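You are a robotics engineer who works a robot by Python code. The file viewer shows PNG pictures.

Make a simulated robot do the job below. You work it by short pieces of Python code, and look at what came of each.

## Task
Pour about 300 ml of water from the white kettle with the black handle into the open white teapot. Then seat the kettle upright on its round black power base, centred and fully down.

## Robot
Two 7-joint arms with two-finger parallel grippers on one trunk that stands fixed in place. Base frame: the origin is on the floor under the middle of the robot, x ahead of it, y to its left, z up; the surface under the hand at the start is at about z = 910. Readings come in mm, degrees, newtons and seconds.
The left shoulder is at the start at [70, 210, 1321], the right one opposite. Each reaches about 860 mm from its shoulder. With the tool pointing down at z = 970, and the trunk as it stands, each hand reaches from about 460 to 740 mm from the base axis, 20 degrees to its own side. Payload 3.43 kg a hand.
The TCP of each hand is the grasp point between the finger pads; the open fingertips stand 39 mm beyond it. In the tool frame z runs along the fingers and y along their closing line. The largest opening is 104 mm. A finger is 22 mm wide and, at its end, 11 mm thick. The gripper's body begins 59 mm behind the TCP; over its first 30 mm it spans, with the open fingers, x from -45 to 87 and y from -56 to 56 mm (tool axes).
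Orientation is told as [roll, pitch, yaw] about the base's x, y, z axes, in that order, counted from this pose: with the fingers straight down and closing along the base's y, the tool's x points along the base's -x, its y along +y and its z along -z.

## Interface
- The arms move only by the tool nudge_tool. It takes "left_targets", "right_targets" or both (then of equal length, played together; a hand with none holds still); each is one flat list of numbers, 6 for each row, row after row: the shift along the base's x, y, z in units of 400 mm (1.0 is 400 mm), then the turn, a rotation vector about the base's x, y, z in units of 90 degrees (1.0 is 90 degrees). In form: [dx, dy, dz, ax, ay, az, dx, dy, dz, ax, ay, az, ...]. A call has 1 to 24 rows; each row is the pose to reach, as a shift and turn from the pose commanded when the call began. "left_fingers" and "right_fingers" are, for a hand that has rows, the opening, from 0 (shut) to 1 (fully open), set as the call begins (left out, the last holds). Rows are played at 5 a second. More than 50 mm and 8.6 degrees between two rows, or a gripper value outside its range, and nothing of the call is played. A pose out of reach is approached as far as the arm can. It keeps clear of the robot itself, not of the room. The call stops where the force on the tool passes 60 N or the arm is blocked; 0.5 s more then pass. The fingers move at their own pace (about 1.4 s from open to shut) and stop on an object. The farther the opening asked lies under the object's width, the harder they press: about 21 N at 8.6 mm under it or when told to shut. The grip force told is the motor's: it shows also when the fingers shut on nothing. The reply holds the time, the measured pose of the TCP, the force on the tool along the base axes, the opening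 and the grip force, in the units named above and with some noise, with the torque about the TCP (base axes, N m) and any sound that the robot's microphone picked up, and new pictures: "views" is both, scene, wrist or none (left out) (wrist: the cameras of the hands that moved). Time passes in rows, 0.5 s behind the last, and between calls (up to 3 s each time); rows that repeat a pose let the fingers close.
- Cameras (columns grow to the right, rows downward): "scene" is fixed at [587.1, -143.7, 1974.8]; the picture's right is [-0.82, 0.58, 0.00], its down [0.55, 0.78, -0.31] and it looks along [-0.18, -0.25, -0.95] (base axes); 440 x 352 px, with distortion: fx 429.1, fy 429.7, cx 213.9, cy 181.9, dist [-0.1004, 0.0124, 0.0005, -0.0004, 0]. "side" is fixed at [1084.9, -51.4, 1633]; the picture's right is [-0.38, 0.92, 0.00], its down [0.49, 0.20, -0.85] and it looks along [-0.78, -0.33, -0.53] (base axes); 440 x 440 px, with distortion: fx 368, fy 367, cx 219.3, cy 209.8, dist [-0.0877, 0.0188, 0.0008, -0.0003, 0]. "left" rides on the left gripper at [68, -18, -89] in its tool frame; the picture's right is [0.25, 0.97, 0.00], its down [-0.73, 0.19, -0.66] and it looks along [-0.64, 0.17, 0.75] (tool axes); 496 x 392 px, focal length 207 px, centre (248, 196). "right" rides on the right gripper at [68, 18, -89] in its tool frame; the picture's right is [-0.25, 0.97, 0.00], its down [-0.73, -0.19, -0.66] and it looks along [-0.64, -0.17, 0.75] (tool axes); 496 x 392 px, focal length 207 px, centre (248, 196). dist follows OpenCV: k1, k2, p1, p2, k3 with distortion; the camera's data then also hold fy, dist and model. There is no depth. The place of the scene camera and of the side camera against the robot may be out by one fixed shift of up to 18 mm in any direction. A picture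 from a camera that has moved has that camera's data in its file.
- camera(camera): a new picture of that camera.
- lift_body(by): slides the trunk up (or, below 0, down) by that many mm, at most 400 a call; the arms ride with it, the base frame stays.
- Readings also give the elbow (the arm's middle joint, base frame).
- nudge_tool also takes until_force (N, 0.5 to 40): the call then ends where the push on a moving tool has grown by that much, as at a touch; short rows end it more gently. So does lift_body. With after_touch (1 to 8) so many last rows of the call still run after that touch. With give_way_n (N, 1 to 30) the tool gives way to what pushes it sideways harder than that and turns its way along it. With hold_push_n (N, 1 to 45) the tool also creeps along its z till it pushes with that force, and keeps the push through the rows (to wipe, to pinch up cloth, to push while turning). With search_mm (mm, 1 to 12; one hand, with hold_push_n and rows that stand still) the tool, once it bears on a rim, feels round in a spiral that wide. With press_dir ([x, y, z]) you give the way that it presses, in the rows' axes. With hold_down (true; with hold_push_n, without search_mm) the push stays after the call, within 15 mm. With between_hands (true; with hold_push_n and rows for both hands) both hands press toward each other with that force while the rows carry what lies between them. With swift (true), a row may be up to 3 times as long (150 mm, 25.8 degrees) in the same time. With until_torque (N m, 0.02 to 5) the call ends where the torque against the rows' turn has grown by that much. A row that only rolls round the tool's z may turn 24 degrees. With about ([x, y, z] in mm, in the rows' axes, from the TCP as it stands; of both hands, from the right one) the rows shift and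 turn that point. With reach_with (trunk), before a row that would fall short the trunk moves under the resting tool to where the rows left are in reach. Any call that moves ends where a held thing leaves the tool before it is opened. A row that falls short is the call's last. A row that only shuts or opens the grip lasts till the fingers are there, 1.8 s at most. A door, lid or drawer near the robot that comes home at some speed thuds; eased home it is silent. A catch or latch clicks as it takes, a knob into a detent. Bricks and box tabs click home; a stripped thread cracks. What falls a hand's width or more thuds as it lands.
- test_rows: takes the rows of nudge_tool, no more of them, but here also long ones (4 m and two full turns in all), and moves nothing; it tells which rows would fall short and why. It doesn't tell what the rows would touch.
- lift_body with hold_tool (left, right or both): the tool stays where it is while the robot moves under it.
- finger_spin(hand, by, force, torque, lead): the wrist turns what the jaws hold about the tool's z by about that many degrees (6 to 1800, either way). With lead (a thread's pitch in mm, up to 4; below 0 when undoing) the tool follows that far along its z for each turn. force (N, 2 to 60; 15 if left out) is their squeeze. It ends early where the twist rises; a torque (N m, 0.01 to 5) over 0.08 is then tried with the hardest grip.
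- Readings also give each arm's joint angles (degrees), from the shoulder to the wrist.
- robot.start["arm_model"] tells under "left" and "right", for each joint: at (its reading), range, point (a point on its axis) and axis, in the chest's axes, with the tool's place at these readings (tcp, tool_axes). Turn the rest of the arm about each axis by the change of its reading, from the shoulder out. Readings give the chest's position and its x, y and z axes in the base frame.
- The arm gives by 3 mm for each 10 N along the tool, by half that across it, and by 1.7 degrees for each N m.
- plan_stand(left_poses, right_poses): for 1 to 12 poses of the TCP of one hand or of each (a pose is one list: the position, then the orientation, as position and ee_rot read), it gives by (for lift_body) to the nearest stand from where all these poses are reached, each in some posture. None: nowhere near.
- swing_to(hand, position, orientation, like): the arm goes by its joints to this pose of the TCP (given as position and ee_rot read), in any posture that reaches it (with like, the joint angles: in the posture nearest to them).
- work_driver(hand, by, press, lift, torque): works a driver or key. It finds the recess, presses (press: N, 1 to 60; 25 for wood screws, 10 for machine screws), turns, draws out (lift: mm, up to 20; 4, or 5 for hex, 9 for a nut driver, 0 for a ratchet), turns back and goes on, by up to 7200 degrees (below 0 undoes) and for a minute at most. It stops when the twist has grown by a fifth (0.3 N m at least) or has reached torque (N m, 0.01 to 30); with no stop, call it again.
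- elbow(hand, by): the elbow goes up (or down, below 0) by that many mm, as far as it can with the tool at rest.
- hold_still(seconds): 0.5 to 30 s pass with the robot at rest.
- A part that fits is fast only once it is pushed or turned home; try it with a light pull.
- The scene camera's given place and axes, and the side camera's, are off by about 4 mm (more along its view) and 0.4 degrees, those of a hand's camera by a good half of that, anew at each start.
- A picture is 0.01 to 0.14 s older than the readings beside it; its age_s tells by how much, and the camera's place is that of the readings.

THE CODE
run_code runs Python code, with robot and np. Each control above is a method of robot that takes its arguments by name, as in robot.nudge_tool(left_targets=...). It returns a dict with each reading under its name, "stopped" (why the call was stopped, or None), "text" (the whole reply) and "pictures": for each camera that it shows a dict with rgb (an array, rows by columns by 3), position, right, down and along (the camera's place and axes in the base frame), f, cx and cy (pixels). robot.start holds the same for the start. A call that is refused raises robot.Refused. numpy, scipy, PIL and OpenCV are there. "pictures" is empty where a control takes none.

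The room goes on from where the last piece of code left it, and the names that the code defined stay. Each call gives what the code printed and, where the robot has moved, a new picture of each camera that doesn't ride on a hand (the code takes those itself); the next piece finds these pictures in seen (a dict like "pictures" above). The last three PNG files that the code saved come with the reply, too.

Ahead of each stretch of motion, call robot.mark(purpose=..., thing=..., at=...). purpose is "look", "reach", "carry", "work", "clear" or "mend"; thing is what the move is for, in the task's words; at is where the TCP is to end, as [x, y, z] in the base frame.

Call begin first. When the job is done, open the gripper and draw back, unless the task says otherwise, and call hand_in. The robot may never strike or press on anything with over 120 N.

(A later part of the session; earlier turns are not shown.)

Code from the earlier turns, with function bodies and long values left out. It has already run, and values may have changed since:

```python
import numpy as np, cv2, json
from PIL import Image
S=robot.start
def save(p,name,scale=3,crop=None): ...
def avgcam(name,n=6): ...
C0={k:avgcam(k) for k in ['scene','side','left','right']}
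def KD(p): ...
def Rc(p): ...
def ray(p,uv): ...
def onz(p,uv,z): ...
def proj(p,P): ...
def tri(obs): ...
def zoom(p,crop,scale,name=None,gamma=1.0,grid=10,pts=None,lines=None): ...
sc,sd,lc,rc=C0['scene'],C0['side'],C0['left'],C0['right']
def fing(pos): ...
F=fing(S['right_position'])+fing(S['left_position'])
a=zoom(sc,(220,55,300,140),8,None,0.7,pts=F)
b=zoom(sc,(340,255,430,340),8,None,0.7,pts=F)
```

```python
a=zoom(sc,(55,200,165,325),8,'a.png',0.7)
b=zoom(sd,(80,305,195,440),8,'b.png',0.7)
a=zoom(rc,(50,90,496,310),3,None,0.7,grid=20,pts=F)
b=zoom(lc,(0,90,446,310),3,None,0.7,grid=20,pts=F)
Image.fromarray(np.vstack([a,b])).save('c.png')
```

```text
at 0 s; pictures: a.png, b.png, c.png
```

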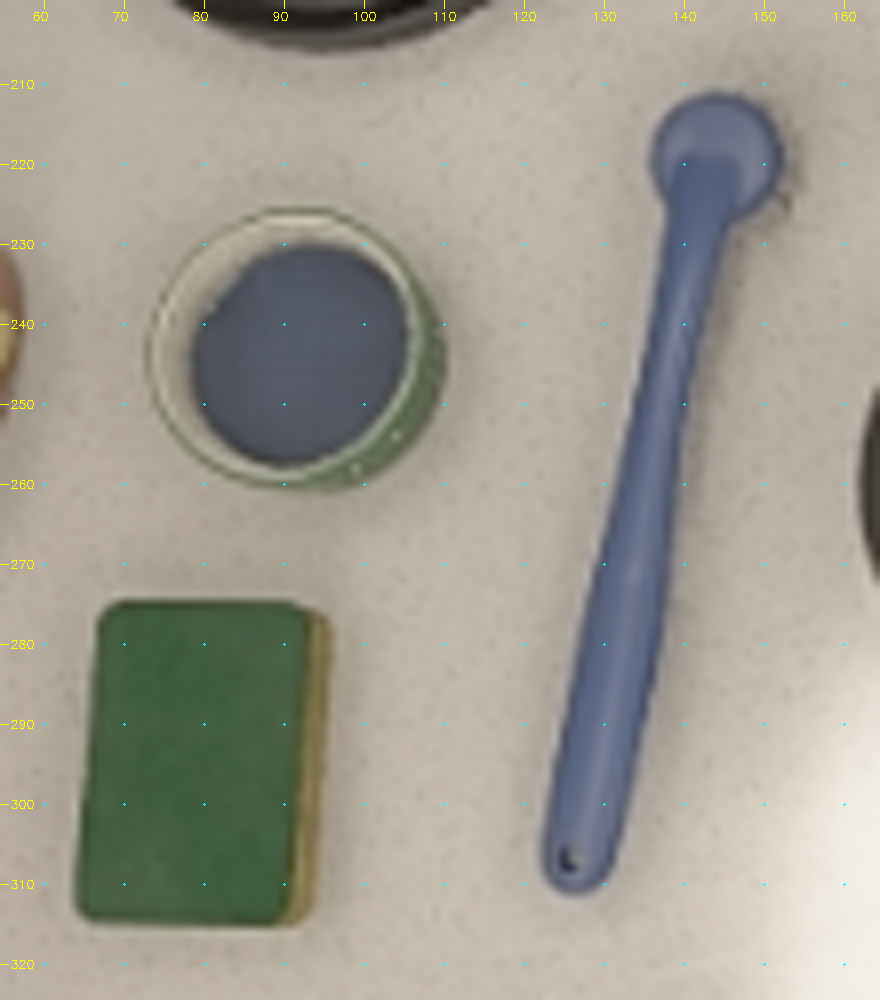

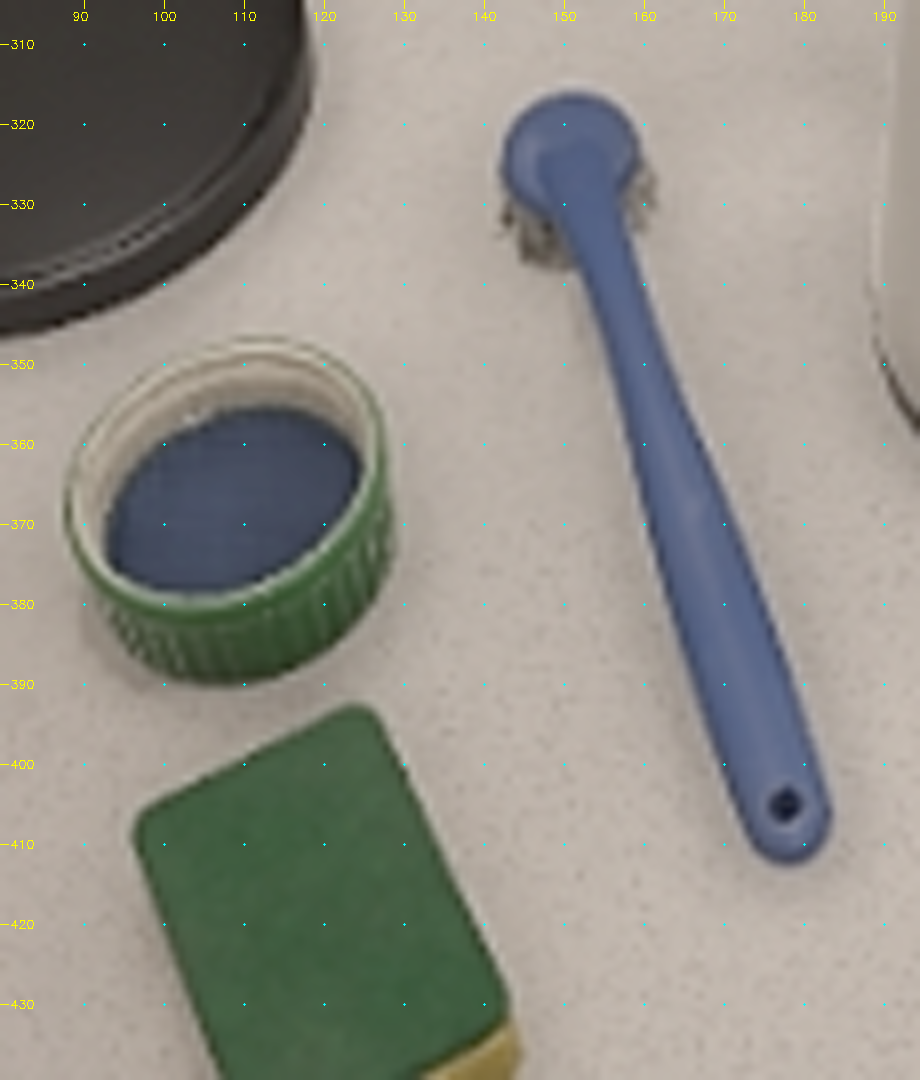

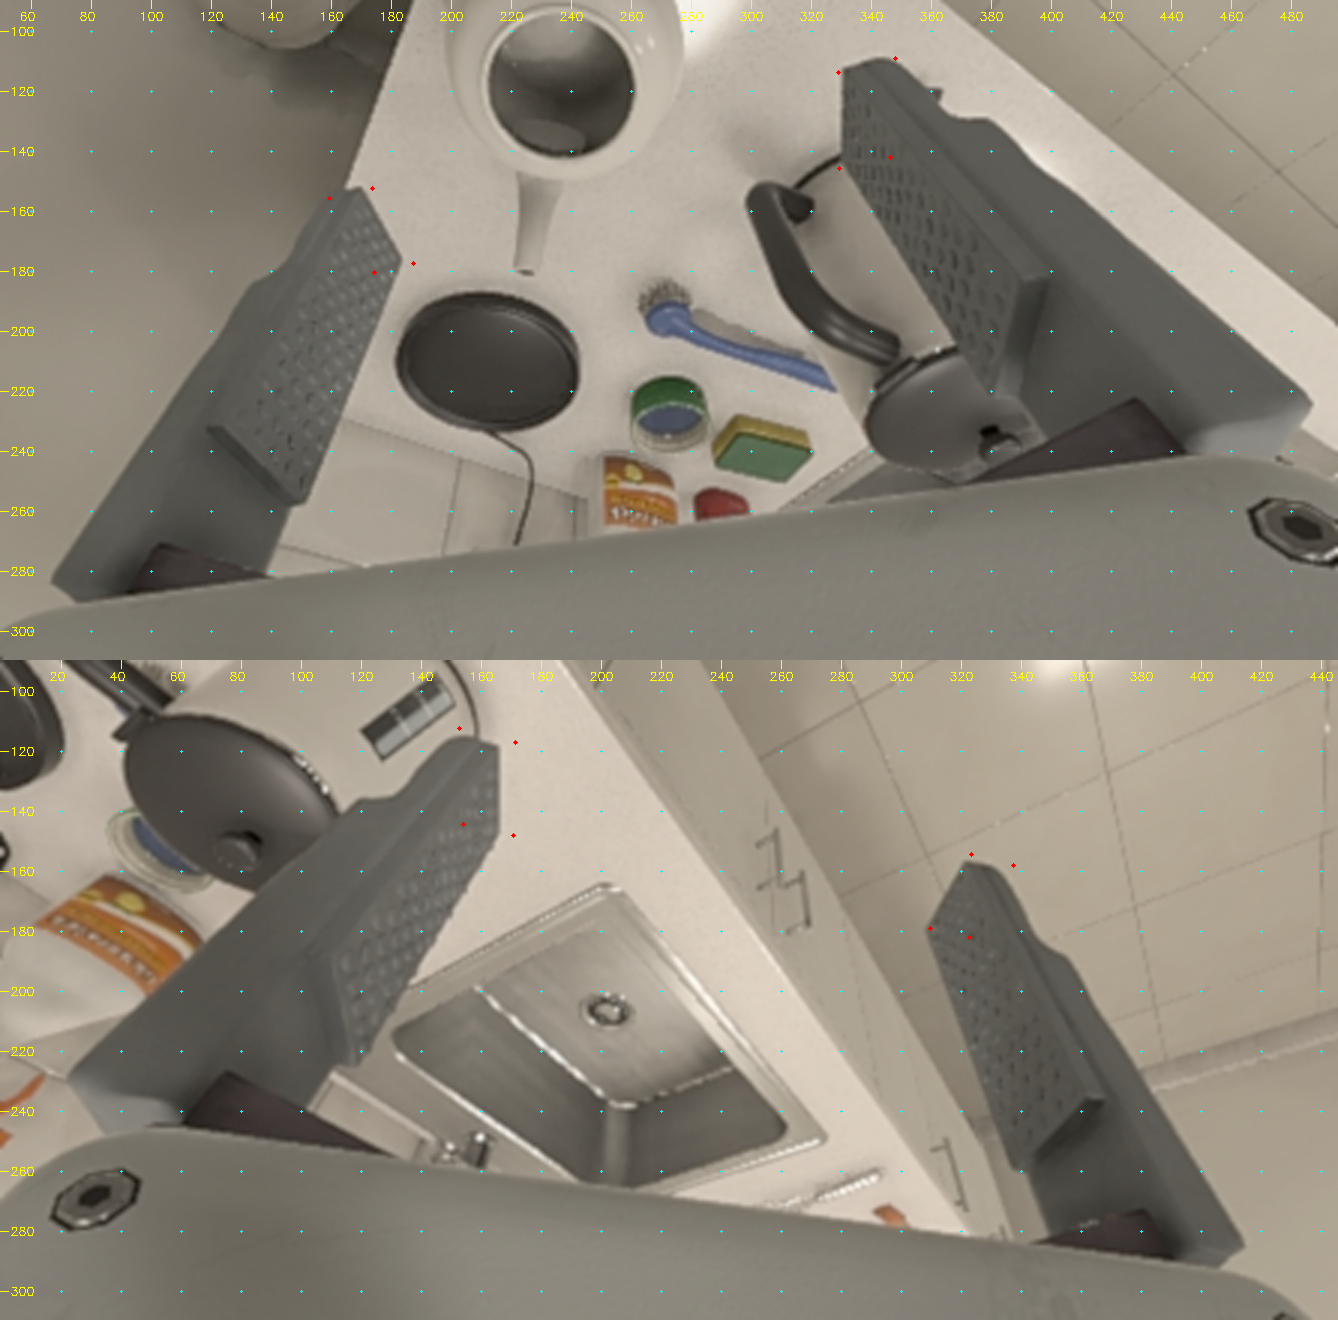

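```python
from scipy.ndimage import map_coordinates, gaussian_filter
from scipy.interpolate import splprep, splev
from scipy.optimize import least_squares
from scipy.spatial.transform import Rotation as Rot
def edge(p,poly,closed=False,n=None,w=2.0,sign=0):
    g=p['rgb'].astype(float).mean(2)
    P=np.array(poly,float)
    if closed: P=np.vstack([P,P[0]])
    L=np.linalg.norm(np.diff(P,axis=0),axis=1).sum()
    n=n or max(4,int(L/3))
    tck,u=splprep(P.T,s=0,k=min(3,len(P)-1),per=closed)
    t=np.linspace(0,1,n,endpoint=not closed)
    X=np.array(splev(t,tck)).T; T=np.array(splev(t,tck,der=1)).T; T/=np.linalg.norm(T,axis=1,keepdims=True)
    N=np.c_[T[:,1],-T[:,0]]
    s=np.arange(-w,w+.01,0.1); out=[]
    for x,nn in zip(X,N):
        f=lambda o:map_coordinates(g,[x[1]+(s+o)*nn[1],x[0]+(s+o)*nn[0]],order=3,mode='nearest')
        d=f(.6)-f(-.6); d=np.abs(d) if sign==0 else d*sign
        i=d.argmax()
        if 0<i<len(s)-1: out.append(x+s[i]*nn)
    return np.array(out)
E={}
E['tp','scene']=edge(sc,[(205.5,146),(210,135.5),(222,130.8),(233,135),(238,146),(233,157),(222,161.3),(210,156.5)],True)
E['tp','side']=edge(sd,[(173.5,238),(178,232),(188,229.5),(197,231.5),(201,236.5),(196,242.5),(186,245),(177,243)],True)
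E['tp','right']=edge(rc,[(212.3,117),(219,101),(236,94),(253,101.5),(261.3,119),(255,135),(238,142.3),(220,135)],True)
E['base','scene']=edge(sc,[(64,162),(72,149),(85,141),(100,138.6),(115,143),(127,155),(131.3,171),(127,188),(114,201),(95,205.8),(78,201),(66,190),(62,178)])
E['base','side']=edge(sd,[(45.3,322),(50,309),(62,297.5),(77,290.3),(92,288),(107,291.5),(116,301),(118.5,314),(113,328),(100,339.5),(86,345),(72,347),(58,344),(49,337)])
E['base','right']=edge(rc,[(181.5,210),(185,198),(196,189),(210,186.6),(226,190),(238,199),(243,213),(238,227),(225,233),(205,232.5),(190,225)],True)
E['base','left']=edge(lc,[(1,82),(10,92),(17,103),(21,116),(18,125),(10,131),(2,133)])
E['kb','side']=edge(sd,[(190,352),(195,360.5),(203,367),(212,370.3),(222,371.5),(233,370),(243,365),(250,358.5),(254,351)],w=1.2,sign=-1)
E['kb','left']=edge(lc,[(135,76),(143,82.3),(150,90.5),(156,101),(159,112)],w=1.2,sign=1)
E['kb','right']=edge(rc,[(315,150.5),(321,145.5),(328,141.5)],w=1.2,sign=1)
E['lid','scene']=np.vstack([edge(sc,[(165.5,274),(162,261),(164.5,248),(172,237.5),(186,230.5)]),edge(sc,[(207,234.5),(216,244),(220.3,258),(218,271),(210,281.5)])])
E['lid','side']=np.vstack([edge(sd,[(209,301),(200,296),(194,286),(195,277),(198,272.5)]),edge(sd,[(220,263),(232,264),(243,269),(249,276),(250.7,283),(249,289)])])
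E['lid','left']=np.vstack([edge(lc,[(56,108),(66,107.3),(80,110.5),(94,118.5),(105,129),(111,139)]),edge(lc,[(42,118),(41,126),(44,136)]),edge(lc,[(72,163),(78,165.3),(83,166.6)])])
E['lid','right']=np.vstack([edge(rc,[(339.5,224),(338,231),(341,239),(347,244)]),edge(rc,[(356,208.5),(362,205.7),(367,204.6)])])
E['front','scene']=edge(sc,[(272.3,175),(266,225),(259,275),(251.5,312)],w=3)
E['front','side']=edge(sd,[(255,291),(275,318),(315,378),(350,432)],w=4)
E['front','left']=edge(lc,[(125,4),(161,54),(230,150),(300,249)],w=4,n=40)
E['front','right']=edge(rc,[(268,12),(340,68),(420,131),(490,186)],w=5,n=40)
E['end','scene']=edge(sc,[(65,105.5),(110,112),(150,118.3),(192,124.7)],w=3)
E['end','side']=edge(sd,[(25,287),(80,274),(140,260.5)],w=3)
E['end','right']=edge(rc,[(216,10),(203,48),(186,93),(171,136)],w=3)
ims=[]
for k in C0:
    im=cv2.resize(C0[k]['rgb'],None,fx=2,fy=2,interpolation=cv2.INTER_CUBIC)
    for (a,c),v in E.items():
        if c==k:
            for u in v: cv2.circle(im,(int(u[0]*2+1),int(u[1]*2+1)),1,(255,0,0),-1)
    z=np.zeros((880,992,3),np.uint8); z[:im.shape[0],:im.shape[1]]=im; ims.append(z)
Image.fromarray(np.vstack([np.hstack(ims[:2]),np.hstack(ims[2:])])).save('a.png')
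print({k:len(v) for k,v in E.items()})
```

```text
{('tp', 'scene'): 32, ('tp', 'side'): 22, ('tp', 'right'): 47, ('base', 'scene'): 65, ('base', 'side'): 63, ('base', 'right'): 56, ('base', 'left'): 22, ('kb', 'side'): 26, ('kb', 'left'): 14, ('kb', 'right'): 5, ('lid', 'scene'): 36, ('lid', 'side'): 27, ('lid', 'left'): 32, ('lid', 'right'): 11, ('front', 'scene'): 46, ('front', 'side'): 56, ('front', 'left'): 40, ('front', 'right'): 33, ('end', 'scene'): 42, ('end', 'side'): 39, ('end', 'right'): 44}
at 0 s; pictures: a.png
```

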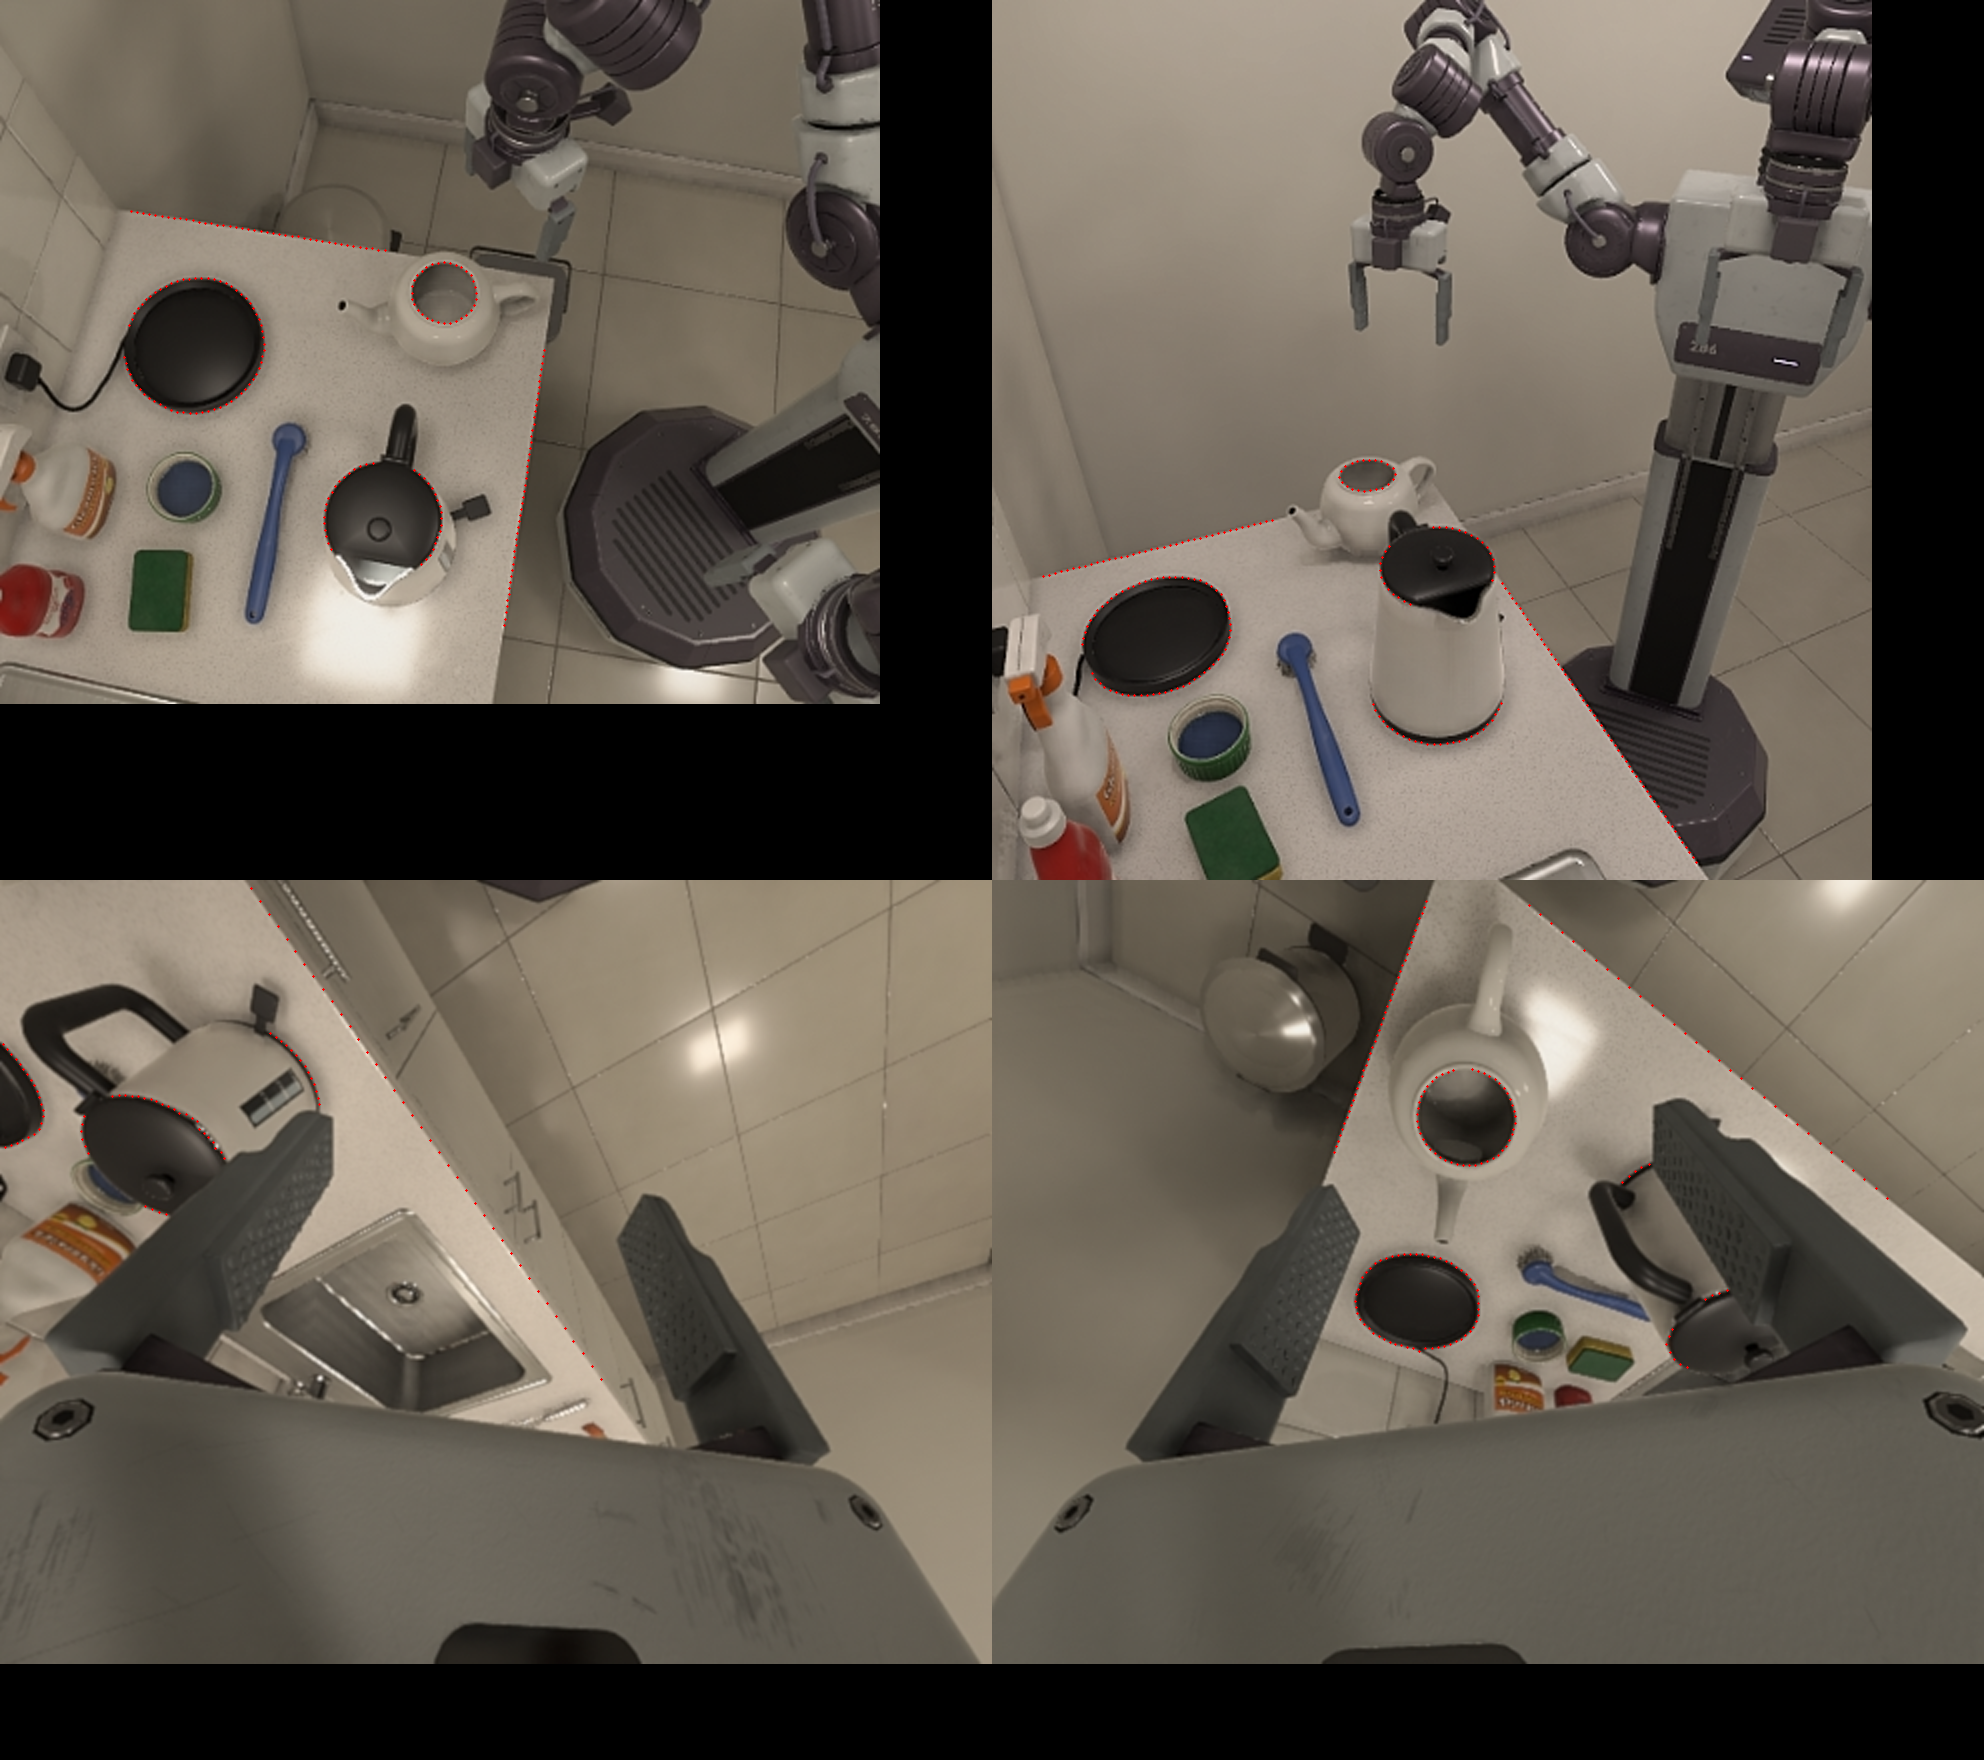

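```python
def corr(p,dp,dr):
    q=dict(p); R=Rot.from_rotvec(np.radians(dr)).as_matrix()
    q['position']=p['position']+dp
    for k in ['right','down','along']: q[k]=R@p[k]
    return q
def circ(x,y,z,r,n=90):
    t=np.linspace(0,2*np.pi,n); return np.c_[x+r*np.cos(t),y+r*np.sin(t),np.full(n,z)]
def circ_res(p,uv,x,y,z,r):
    # signed px distance to the projected circle
    def f(uv):
        P=onz(p,uv,z); return np.hypot(P[:,0]-x,P[:,1]-y)-r
    f0=f(uv); g=np.hypot(f(uv+[.5,0])-f0,f(uv+[0,.5])-f0)*2
    return f0/g
def line_res(p,uv,ang,d,z):
    n=np.array([np.cos(np.radians(ang)),np.sin(np.radians(ang))])
    f=lambda uv: onz(p,uv,z)[:,:2]@n-d
    f0=f(uv); g=np.hypot(f(uv+[.5,0])-f0,f(uv+[0,.5])-f0)*2
    return f0/g
PTS={'spout':{'scene':(170.7,152.3),'side':(149.6,254.9),'right':(225,180.5)},
 'knob':{'scene':(189.2,264.2),'side':(224.8,276.3),'left':(78,154.5),'right':(383.8,240)},
 'lev':{'scene':(245,255.5),'left':(138.8,58.3),'right':(363.7,119),'side':(255.7,308)},
 'lev2':{'scene':(241.5,246.7),'left':(127.2,51.5)},
 'hole':{'scene':(126,306.6),'side':(177.8,405)},
 'sp1':{'scene':(67,274.5),'side':(95,406.5),'right':(287.3,244.5)},
 'sp2':{'scene':(93.7,274.7),'side':(125.5,391),'right':(296,233.3)},
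 'sp3':{'scene':(90.6,315.3),'side':(144.5,431.5),'right':(321,239.7)},
 'sp4':{'scene':(63.5,314.7),'right':(311,250.7)},
}
rp,lp=np.array(S['right_position']),np.array(S['left_position'])
KN=[('side',rp+[0,-57.5,-39],(184.2,162.7)),('side',rp+[0,57.5,-39],(224.6,170.2)),('side',lp+[0,57.5,-39],(416.7,181)),('side',lp+[0,-57.5,-39],(354.3,170)),
    ('scene',rp+[11,57.5,-39],(269.5,128.3)),('scene',lp+[11,-57.5,-39],(353,289.5))]
names=['scene','side','left','right']
x0=dict(shift=np.zeros(3),tz=np.array([910.]),tp=np.array([337,-464,1015,39.]),k=np.array([560,-260.]),lid=np.array([1115,60.]),kb=np.array([78.]),
  base=np.array([610,-640,88,18.]),front=np.array([-28,460.]),end=np.array([62,-350.]))
for c in names: x0['c'+c]=np.zeros(6)
for k,v in PTS.items(): x0['p'+k]=tri([(C0[c],uv) for c,uv in v.items()])[0]
def pack(d): return np.concatenate([d[k] for k in d])
def unpack(v,d):
    o={};i=0
    for k in d: o[k]=v[i:i+len(d[k])]; i+=len(d[k])
    return o
def cams(X): return {c:corr(C0[c],X['c'+c][:3]+(X['shift'] if c in('scene','side') else 0),X['c'+c][3:]) for c in names}
def res(v,verbose=False):
    X=unpack(v,x0); C=cams(X); r={}
    tz=X['tz'][0]
    for (a,c),uv in E.items():
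        p=C[c]
        if a=='tp': e=circ_res(p,uv,*X['tp'])
        elif a=='lid': e=circ_res(p,uv,*X['k'],*X['lid'])*.5
        elif a=='kb': e=circ_res(p,uv,*X['k'],tz,*X['kb'])
        elif a=='base':
            b=X['base']; e=np.minimum(circ_res(p,uv,b[0],b[1],tz,b[2]),circ_res(p,uv,b[0],b[1],tz+b[3],b[2]))
        else: e=line_res(p,uv,*X[a],tz)
        r[a,c]=e/0.3*np.sqrt(min(1,6/len(e)))
        if verbose: print(a,c,e.mean().round(2),e.std().round(2))
    for k,o in PTS.items():
        for c,uv in o.items():
            r[k,c]=(proj(C[c],X['p'+k])-uv)/0.6
            if verbose: print(k,c,(r[k,c]*.6).round(1))
    for i,(c,P,uv) in enumerate(KN):
        r['kn',i]=(proj(C[c],P)-uv)/0.8
        if verbose: print('kn',c,(r['kn',i]*.8).round(1))
    r['sh']=X['shift']/10; r['tz']=(X['tz']-910)/4
    for c in names:
        s=(3,.3) if c in('scene','side') else (1.6,.2)
        r['c',c]=np.r_[X['c'+c][:3]/s[0],X['c'+c][3:]/s[1]]
    return np.concatenate(list(r.values()))
sol=least_squares(res,pack(x0),loss='soft_l1',f_scale=1.5,diff_step=None,x_scale=1.0)
X=unpack(sol.x,x0); res(sol.x,True)
sig=unpack(np.sqrt(np.diag(np.linalg.inv(sol.jac.T@sol.jac))),x0)
for k in X: print(k,X[k].round(2),sig[k].round(1))
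C=cams(X)
```

```text
tp scene 0.11 0.14
tp side -0.17 0.18
tp right -0.02 0.14
base scene 0.11 0.14
base side 0.08 0.14
base right -0.2 0.23
base left -0.03 0.15
kb side 0.08 0.28
kb left -0.01 0.14
kb right -0.09 0.04
lid scene -0.13 0.09
lid side 0.08 0.15
lid left 0.07 0.3
lid right 0.04 0.14
front scene -0.02 0.17
front side 0.1 0.1
front left -0.03 0.08
front right -0.04 0.08
end scene 0.01 0.16
end side 0.04 0.16
end right -0.03 0.16
spout scene [-0.1 -0. ]
spout side [ 0.1 -0. ]
spout right [ 0. -0.]
knob scene [-0.  -0.1]
knob side [0.1 0.2]
knob left [ 0.  -0.3]
knob right [0.1 0.3]
lev scene [0.2 0.4]
lev left [ 0.1 -0.3]
lev right [-0.1  0.2]
lev side [-0.3 -0.1]
lev2 scene [-0.   0.2]
lev2 left [-0.1 -0.1]
hole scene [0.2 0.2]
hole side [-0.2 -0. ]
sp1 scene [0.4 0.1]
sp1 side [-0.   0.1]
sp1 right [-0.4  0.4]
sp2 scene [-0.1 -0.2]
sp2 side [0.1 0.1]
sp2 right [0.1 0. ]
sp3 scene [0.2 0. ]
sp3 side [-0.5 -0.1]
sp3 right [ 0.6 -0.3]
sp4 scene [-0. -0.]
sp4 right [ 0. -0.]
kn side [0.6 0.7]
kn side [0.4 0.4]
kn side [-0.6 -0.6]
kn side [-0.3 -0.3]
kn scene [-0.8  1.6]
kn scene [-0.1  0.3]
shift [-6.54 -5.21  1.15] [3.  2.8 3.1]
tz [910.8] [1.8]
tp [ 337.31 -461.06 1025.49   38.53] [1.2 1.3 1.5 0.2]
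k [ 551.8  -268.44] [1.2 1. ]
lid [1107.88   59.46] [1.3 0.3]
kb [76.32] [0.4]
base [ 619.82 -623.49   89.39   21.14] [1.5 2.  0.4 1.1]
front [-45.08 427.84] [0.1 1. ]
end [  44.95 -181.12] [0.2 2.1]
cscene [ 1.48  1.23 -2.34  0.11  0.02  0.04] [2.7 2.5 2.7 0.1 0.1 0.1]
cside [-2.15 -1.75  2.5  -0.08  0.28 -0.11] [2.8 2.5 2.7 0.1 0.1 0.1]
cleft [ 0.84  1.02 -0.88  0.21 -0.07  0.09] [1.3 1.1 1.3 0.1 0.1 0.1]
cright [ 1.87 -0.33 -1.02  0.01 -0.03  0.03] [1.4 1.1 1.1 0.1 0.1 0.1]
pspout [ 446.37 -517.6  1024.87] [1.5 1.7 2.1]
pknob [ 560.71 -259.48 1134.71] [1.3 1.1 1.5]
plev [ 433.48 -224.64  932.93] [1.3 1.1 2.2]
plev2 [ 427.73 -247.7   931.91] [1.5 1.7 4.4]
phole [ 735.17 -289.52  924.12] [1.9 1.7 3.6]
psp1 [ 810.87 -431.41  939.95] [1.9 2.  2.7]
psp2 [ 758.02 -395.49  939.34] [1.8 1.8 2.5]
psp3 [ 812.79 -318.3   937.57] [1.9 1.7 2.7]
psp4 [ 865.62 -355.65  939.41] [2.7 2.  3.6]
at 0 s; pictures: none, as the robot has not moved
```

```python
sc,sd,lc,rc=[C[k] for k in names]
K0=np.r_[X['k'],X['tz']]
lip,e=tri([(sc,(184.6,299.2)),(sd,(238,310.5))]); print('lip',lip,e,lip-K0,np.hypot(*(lip-K0)[:2]),np.degrees(np.arctan2(*(lip-K0)[1::-1])))
lip,e=tri([(sc,(185,296.8)),(sd,(237,308.2))]); print('lip inner',lip,e,lip-K0,np.hypot(*(lip-K0)[:2]),np.degrees(np.arctan2(*(lip-K0)[1::-1])))
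for uv in [(202.6,201.5),(200.8,214),(199.3,227)]:
  for z in (1060,1090):
    P=onz(sc,uv,z)-K0; print(uv,z,P.round(1),np.hypot(*P[:2]).round(1),np.degrees(np.arctan2(P[1],P[0])).round(1))
def rectify(p,O,U,V,ur,vr,s=4,gamma=.6,grid=20):
    u,v=np.meshgrid(np.arange(ur[0],ur[1],1/s),np.arange(vr[1],vr[0],-1/s))
    P=O+u[...,None]*U+v[...,None]*V
    Q=(P-p['position'])@Rc(p).T; x=Q[...,0]/Q[...,2]; y=Q[...,1]/Q[...,2]
    K,D=KD(p); r2=x*x+y*y; k=1+D[0]*r2+D[1]*r2*r2
    xd=x*k+2*D[2]*x*y+D[3]*(r2+2*x*x); yd=y*k+D[2]*(r2+2*y*y)+2*D[3]*x*y
    im=cv2.remap(p['rgb'],(K[0,0]*xd+K[0,2]).astype('f4'),(K[1,1]*yd+K[1,2]).astype('f4'),cv2.INTER_CUBIC)
    im=(255*(im/255.)**gamma).astype(np.uint8)
    for a in range(int(np.ceil(ur[0]/grid)*grid),ur[1],grid):
        cv2.putText(im,str(a),(int((a-ur[0])*s)-12,14),0,.4,(255,255,0))
        for b in range(int(np.ceil(vr[0]/grid)*grid),vr[1],grid):
            cv2.circle(im,(int((a-ur[0])*s),int((vr[1]-b)*s)),2,(0,255,255),-1)
            cv2.putText(im,str(b),(2,int((vr[1]-b)*s)+4),0,.4,(255,255,0))
    return im
a0=np.radians(45); U=np.array([np.cos(a0),np.sin(a0),0]); Z=np.array([0,0,1.]); W=np.cross(Z,U)
Image.fromarray(rectify(lc,K0,U,Z,(-180,100),(-10,240))).save('a.png')
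Image.fromarray(np.vstack([rectify(sc,K0+Z*h,U,W,(-180,110),(-80,80)) for h in (160,195)])).save('b.png')
Image.fromarray(rectify(rc,K0-U*130,W,Z,(-80,80),(-10,240))).save('c.png')
```

```text
lip [ 606.3148086  -212.79377383 1101.4936839 ] [array([-0.3, -0.3]), array([0.5, 0.1])] [ 54.51613954  55.64842054 190.69290242] 77.90222191674742 45.588870306921436
lip inner [ 603.02755338 -216.07674541 1103.22783955] [array([-0.3, -0.3]), array([0.5, 0.1])] [ 51.22888432  52.36544897 192.42705807] 73.25666409240125 45.628584041657895
(202.6, 201.5) 1060 [-94.2 -97.4 149.2] 135.5 -134.1
(202.6, 201.5) 1090 [-90.2 -90.2 179.2] 127.5 -135.0
(200.8, 214) 1060 [-74.9 -76.4 149.2] 107.0 -134.5
(200.8, 214) 1090 [-71.5 -69.9 179.2] 100.0 -135.6
(199.3, 227) 1060 [-55.9 -54.4 149.2] 78.0 -135.7
(199.3, 227) 1090 [-53.1 -48.7 179.2] 72.0 -137.5
at 0 s; pictures: a.png, b.png, c.png
```

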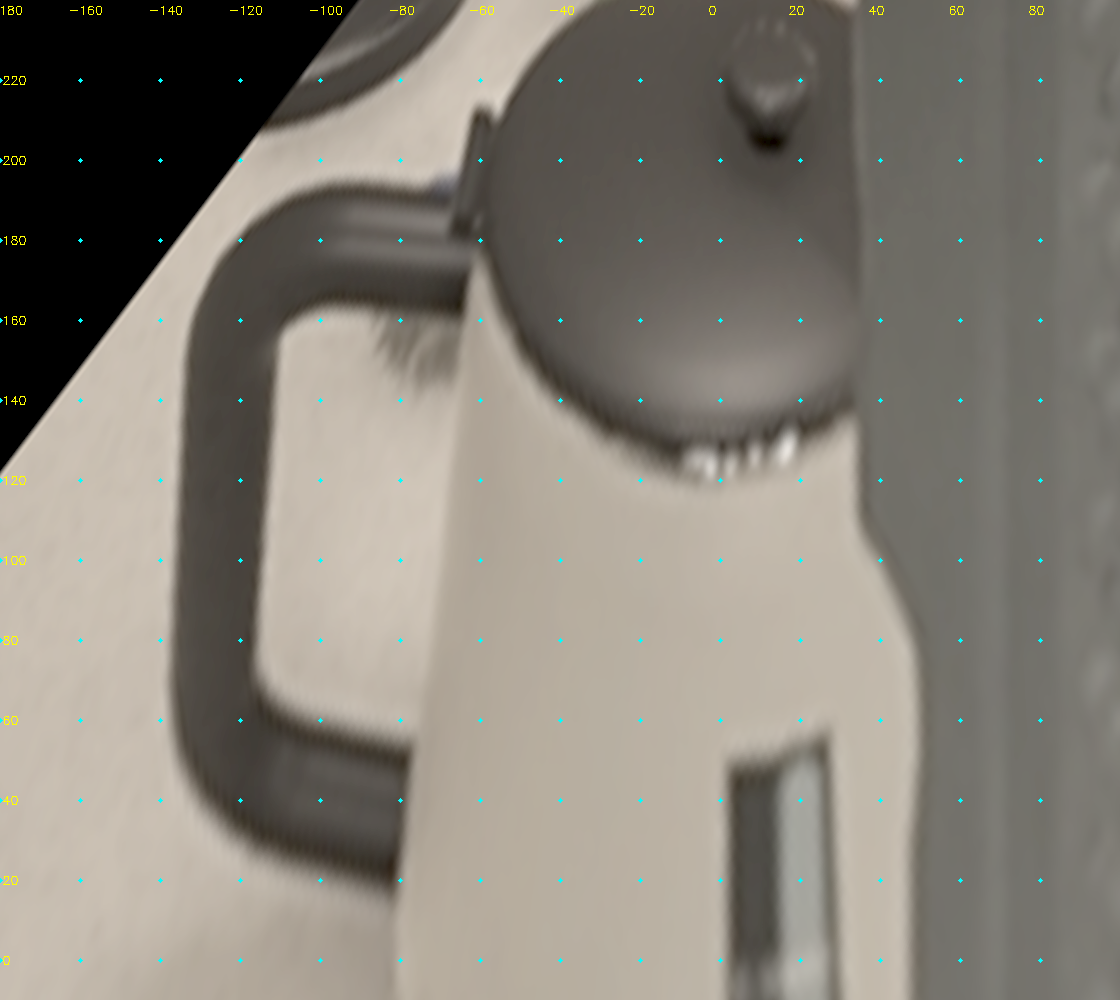

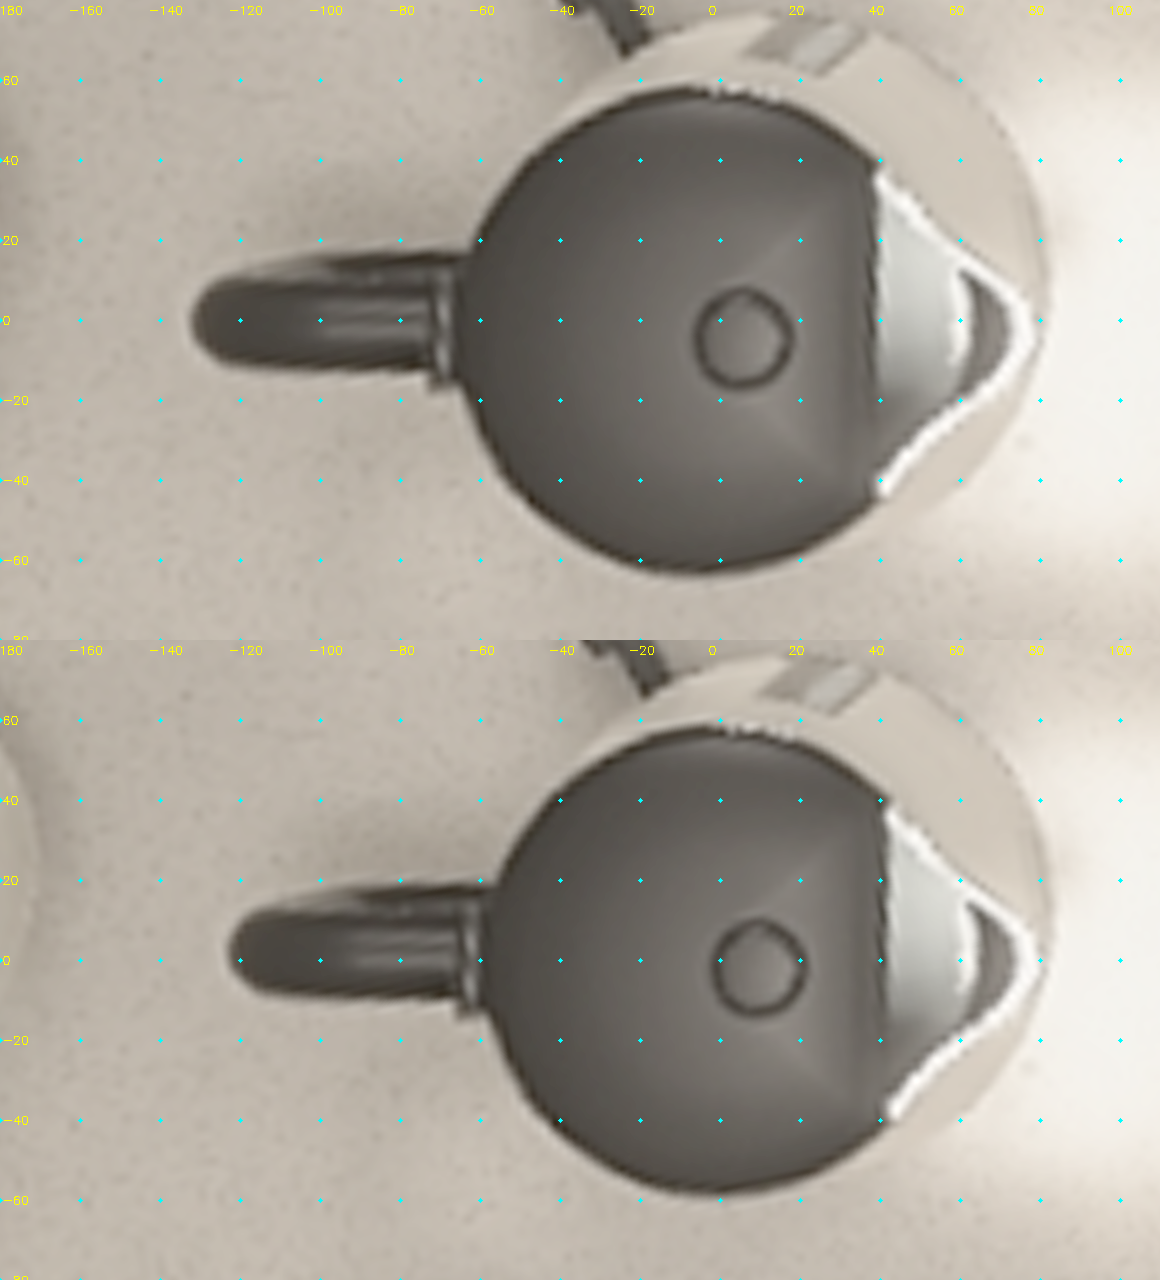

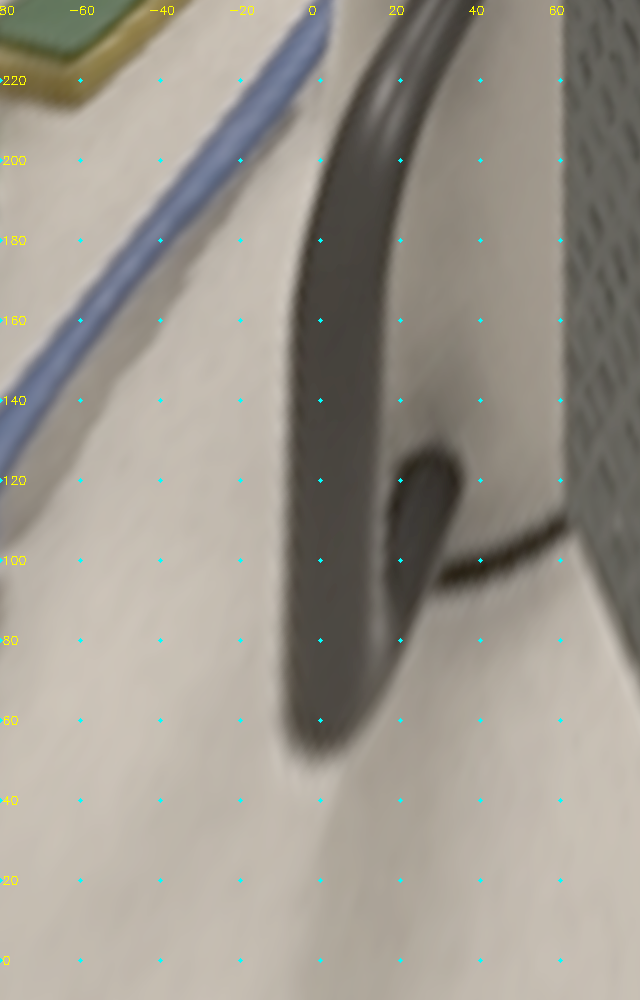

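```python
# walls
for uv in [(160,62),(225,73),(390,99)]:
    P=onz(sc,uv,0); print('wall foot',P.round(),(P[:2]@U[:2]).round())
for uv in [(59,104),(35,175)]:
    P=onz(sc,uv,911); print('back wall',P.round(),(-P[:2]@W[:2]).round())
R_0=np.diag([-1.,1,-1])
def Rtool(rpy): return Rot.from_euler('xyz',rpy,degrees=True).as_matrix()@R_0
def rpy_of(R): return Rot.from_matrix(R@R_0.T).as_euler('xyz',degrees=True)
Rt=Rtool(S['right_ee_rot'])
# finger profile: plane x_tool=+11
Image.fromarray(rectify(rc,rp+Rt[:,0]*11,Rt[:,1],Rt[:,2],(-85,85),(-65,50),s=8,grid=10)).save('a.png')
AM=S['arm_model']['right']
def fk(q,chest=np.array(S['chest position']),full=False):
    T=np.eye(4); pts=[]
    for i in range(7):
        p=np.array(AM['point'][i]); a=np.array(AM['axis'][i]); a=a/np.linalg.norm(a)
        pts.append(T[:3,:3]@p+T[:3,3])
        R=Rot.from_rotvec(a*np.radians(q[i]-AM['at'][i])).as_matrix()
        M=np.eye(4);M[:3,:3]=R;M[:3,3]=p-R@p; T=T@M
    CA=np.array(S['chest axes']).T
    P=CA@(T[:3,:3]@AM['tcp']+T[:3,3])+chest; R=CA@T[:3,:3]@np.array(AM['tool_axes']).T
    return (P,R,np.array(pts)@CA.T+chest) if full else (P,R)
q0=np.array(S['right_joint angles']); print(fk(q0,full=True))
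lo,hi=np.array(AM['range']).T
def ik(P,R,qi,dz=0,wq=0.01):
    ch=np.array(S['chest position'])+[0,0,dz]
    def f(q):
        p,r=fk(q,ch); return np.r_[p-P,300*Rot.from_matrix(r@R.T).as_rotvec(),wq*(q-qi)]
    s=least_squares(f,np.clip(qi,lo+1.1,hi-1.1),bounds=(lo+1,hi-1),max_nfev=60)
    return s.x,np.linalg.norm(s.fun[:6])
def Rk(psi,th): return Rot.from_euler('xyz',[0,th,psi],degrees=True).as_matrix()
G=np.array([-90,4,108.]); LIP=np.array([77,0,191.]); TP=X['tp'][:3].copy(); B=np.r_[X['base'][:2],925]
rng=np.random.default_rng(0)
def sols(P,R,dz=0,n=14):
    out=[]
    for i in range(n):
        q,e=ik(P,R,rng.uniform(lo,hi) if i else q0,dz)
        if e<1: out.append((q,fk(q,np.array(S['chest position'])+[0,0,dz],True)[2][3]))
    for q,el in sorted(out,key=lambda a:-a[1][2]): print('   ',q.round(),el.round())
print('grasp'); sols(K0+Rk(45,0)@G,Rtool([-90,-4,45]))
for psi in (45,75):
    print('pour',psi); sols(TP+[0,0,25]+Rk(psi,80)@(G-LIP),Rtool([-90,76,psi]))
print('base'); sols(B+Rk(75,0)@G,Rtool([-90,-4,75]))
```

```text
wall foot [   61. -1387.     0.] -938.0
wall foot [ -184. -1131.    -0.] -930.0
wall foot [-813. -510.    0.] -935.0
back wall [ 607. -866.  911.] 1042.0
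back wall [ 762. -717.  911.] 1046.0
(array([ 282.00990611, -427.31381368, 1266.75738144]), array([[-1.00000900e+00, -9.54573112e-04,  2.59322362e-03],
       [-9.37129664e-04,  1.00000606e+00, -9.53086494e-05],
       [-2.59495425e-03, -9.50636077e-05, -1.00001543e+00]]), array([[  69.82862   , -139.5876    , 1321.42033   ],
       [  69.84299057, -210.28777   , 1321.40013998],
       [  52.29936522, -283.08847984, 1397.24462273],
       [  40.97345854, -455.36785689, 1578.61514472],
       [ 249.49071294, -390.16796434, 1524.01646809],
       [ 281.49029802, -427.2132321 , 1466.26070876],
       [ 281.68542239, -427.24797915, 1411.25967142]]))
grasp
    [  -4.  -22.    9.  113.   32.   -1. -112.] [ 74. -81. 989.]
    [  3.  12. -35. 109.  83. -14. -99.] [ 115. -265.  972.]
    [  -3.   -3.  -14.  112.   60.   -7. -104.] [  78. -184.  966.]
pour 45
pour 75
    [ 116.  146. -116.  131.   -4.   -6.  -99.] [-176. -431. 1188.]
    [ -58.   31.   67.  131.  -13.   -6. -100.] [-167. -419. 1156.]
    [ -51.   29.   70.  131.  -22.   -6. -100.] [-154. -407. 1126.]
    [ -17.   23.   89.  130.  -68.   -7. -102.] [ -19. -377. 1019.]
base
    [ 74.  40. 146.  42.  27. -66. 113.] [ 312. -454. 1225.]
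    [ 74.  39. 144.  43.  24. -68. 118.] [ 317. -448. 1224.]
    [  56.   56. -146.   23.   53.  -24.   59.] [ 232. -495. 1182.]
    [  48.   58. -115.   25.   52.   -7.   41.] [ 221. -496. 1170.]
    [ 40.  60. -86.  32.  45.   6.  22.] [ 205. -501. 1166.]
    [ 38.  60. -78.  34.  42.   8.  17.] [ 200. -503. 1165.]
    [ 30.  60. -55.  40.  33.  15.   2.] [ 185. -504. 1156.]
    [ 28.  59. -49.  41.  30.  16.  -1.] [ 182. -504. 1153.]
    [ 19.  54. -13.  46.   7.  21. -28.] [ 168. -493. 1127.]
at 0 s; pictures: a.png
```

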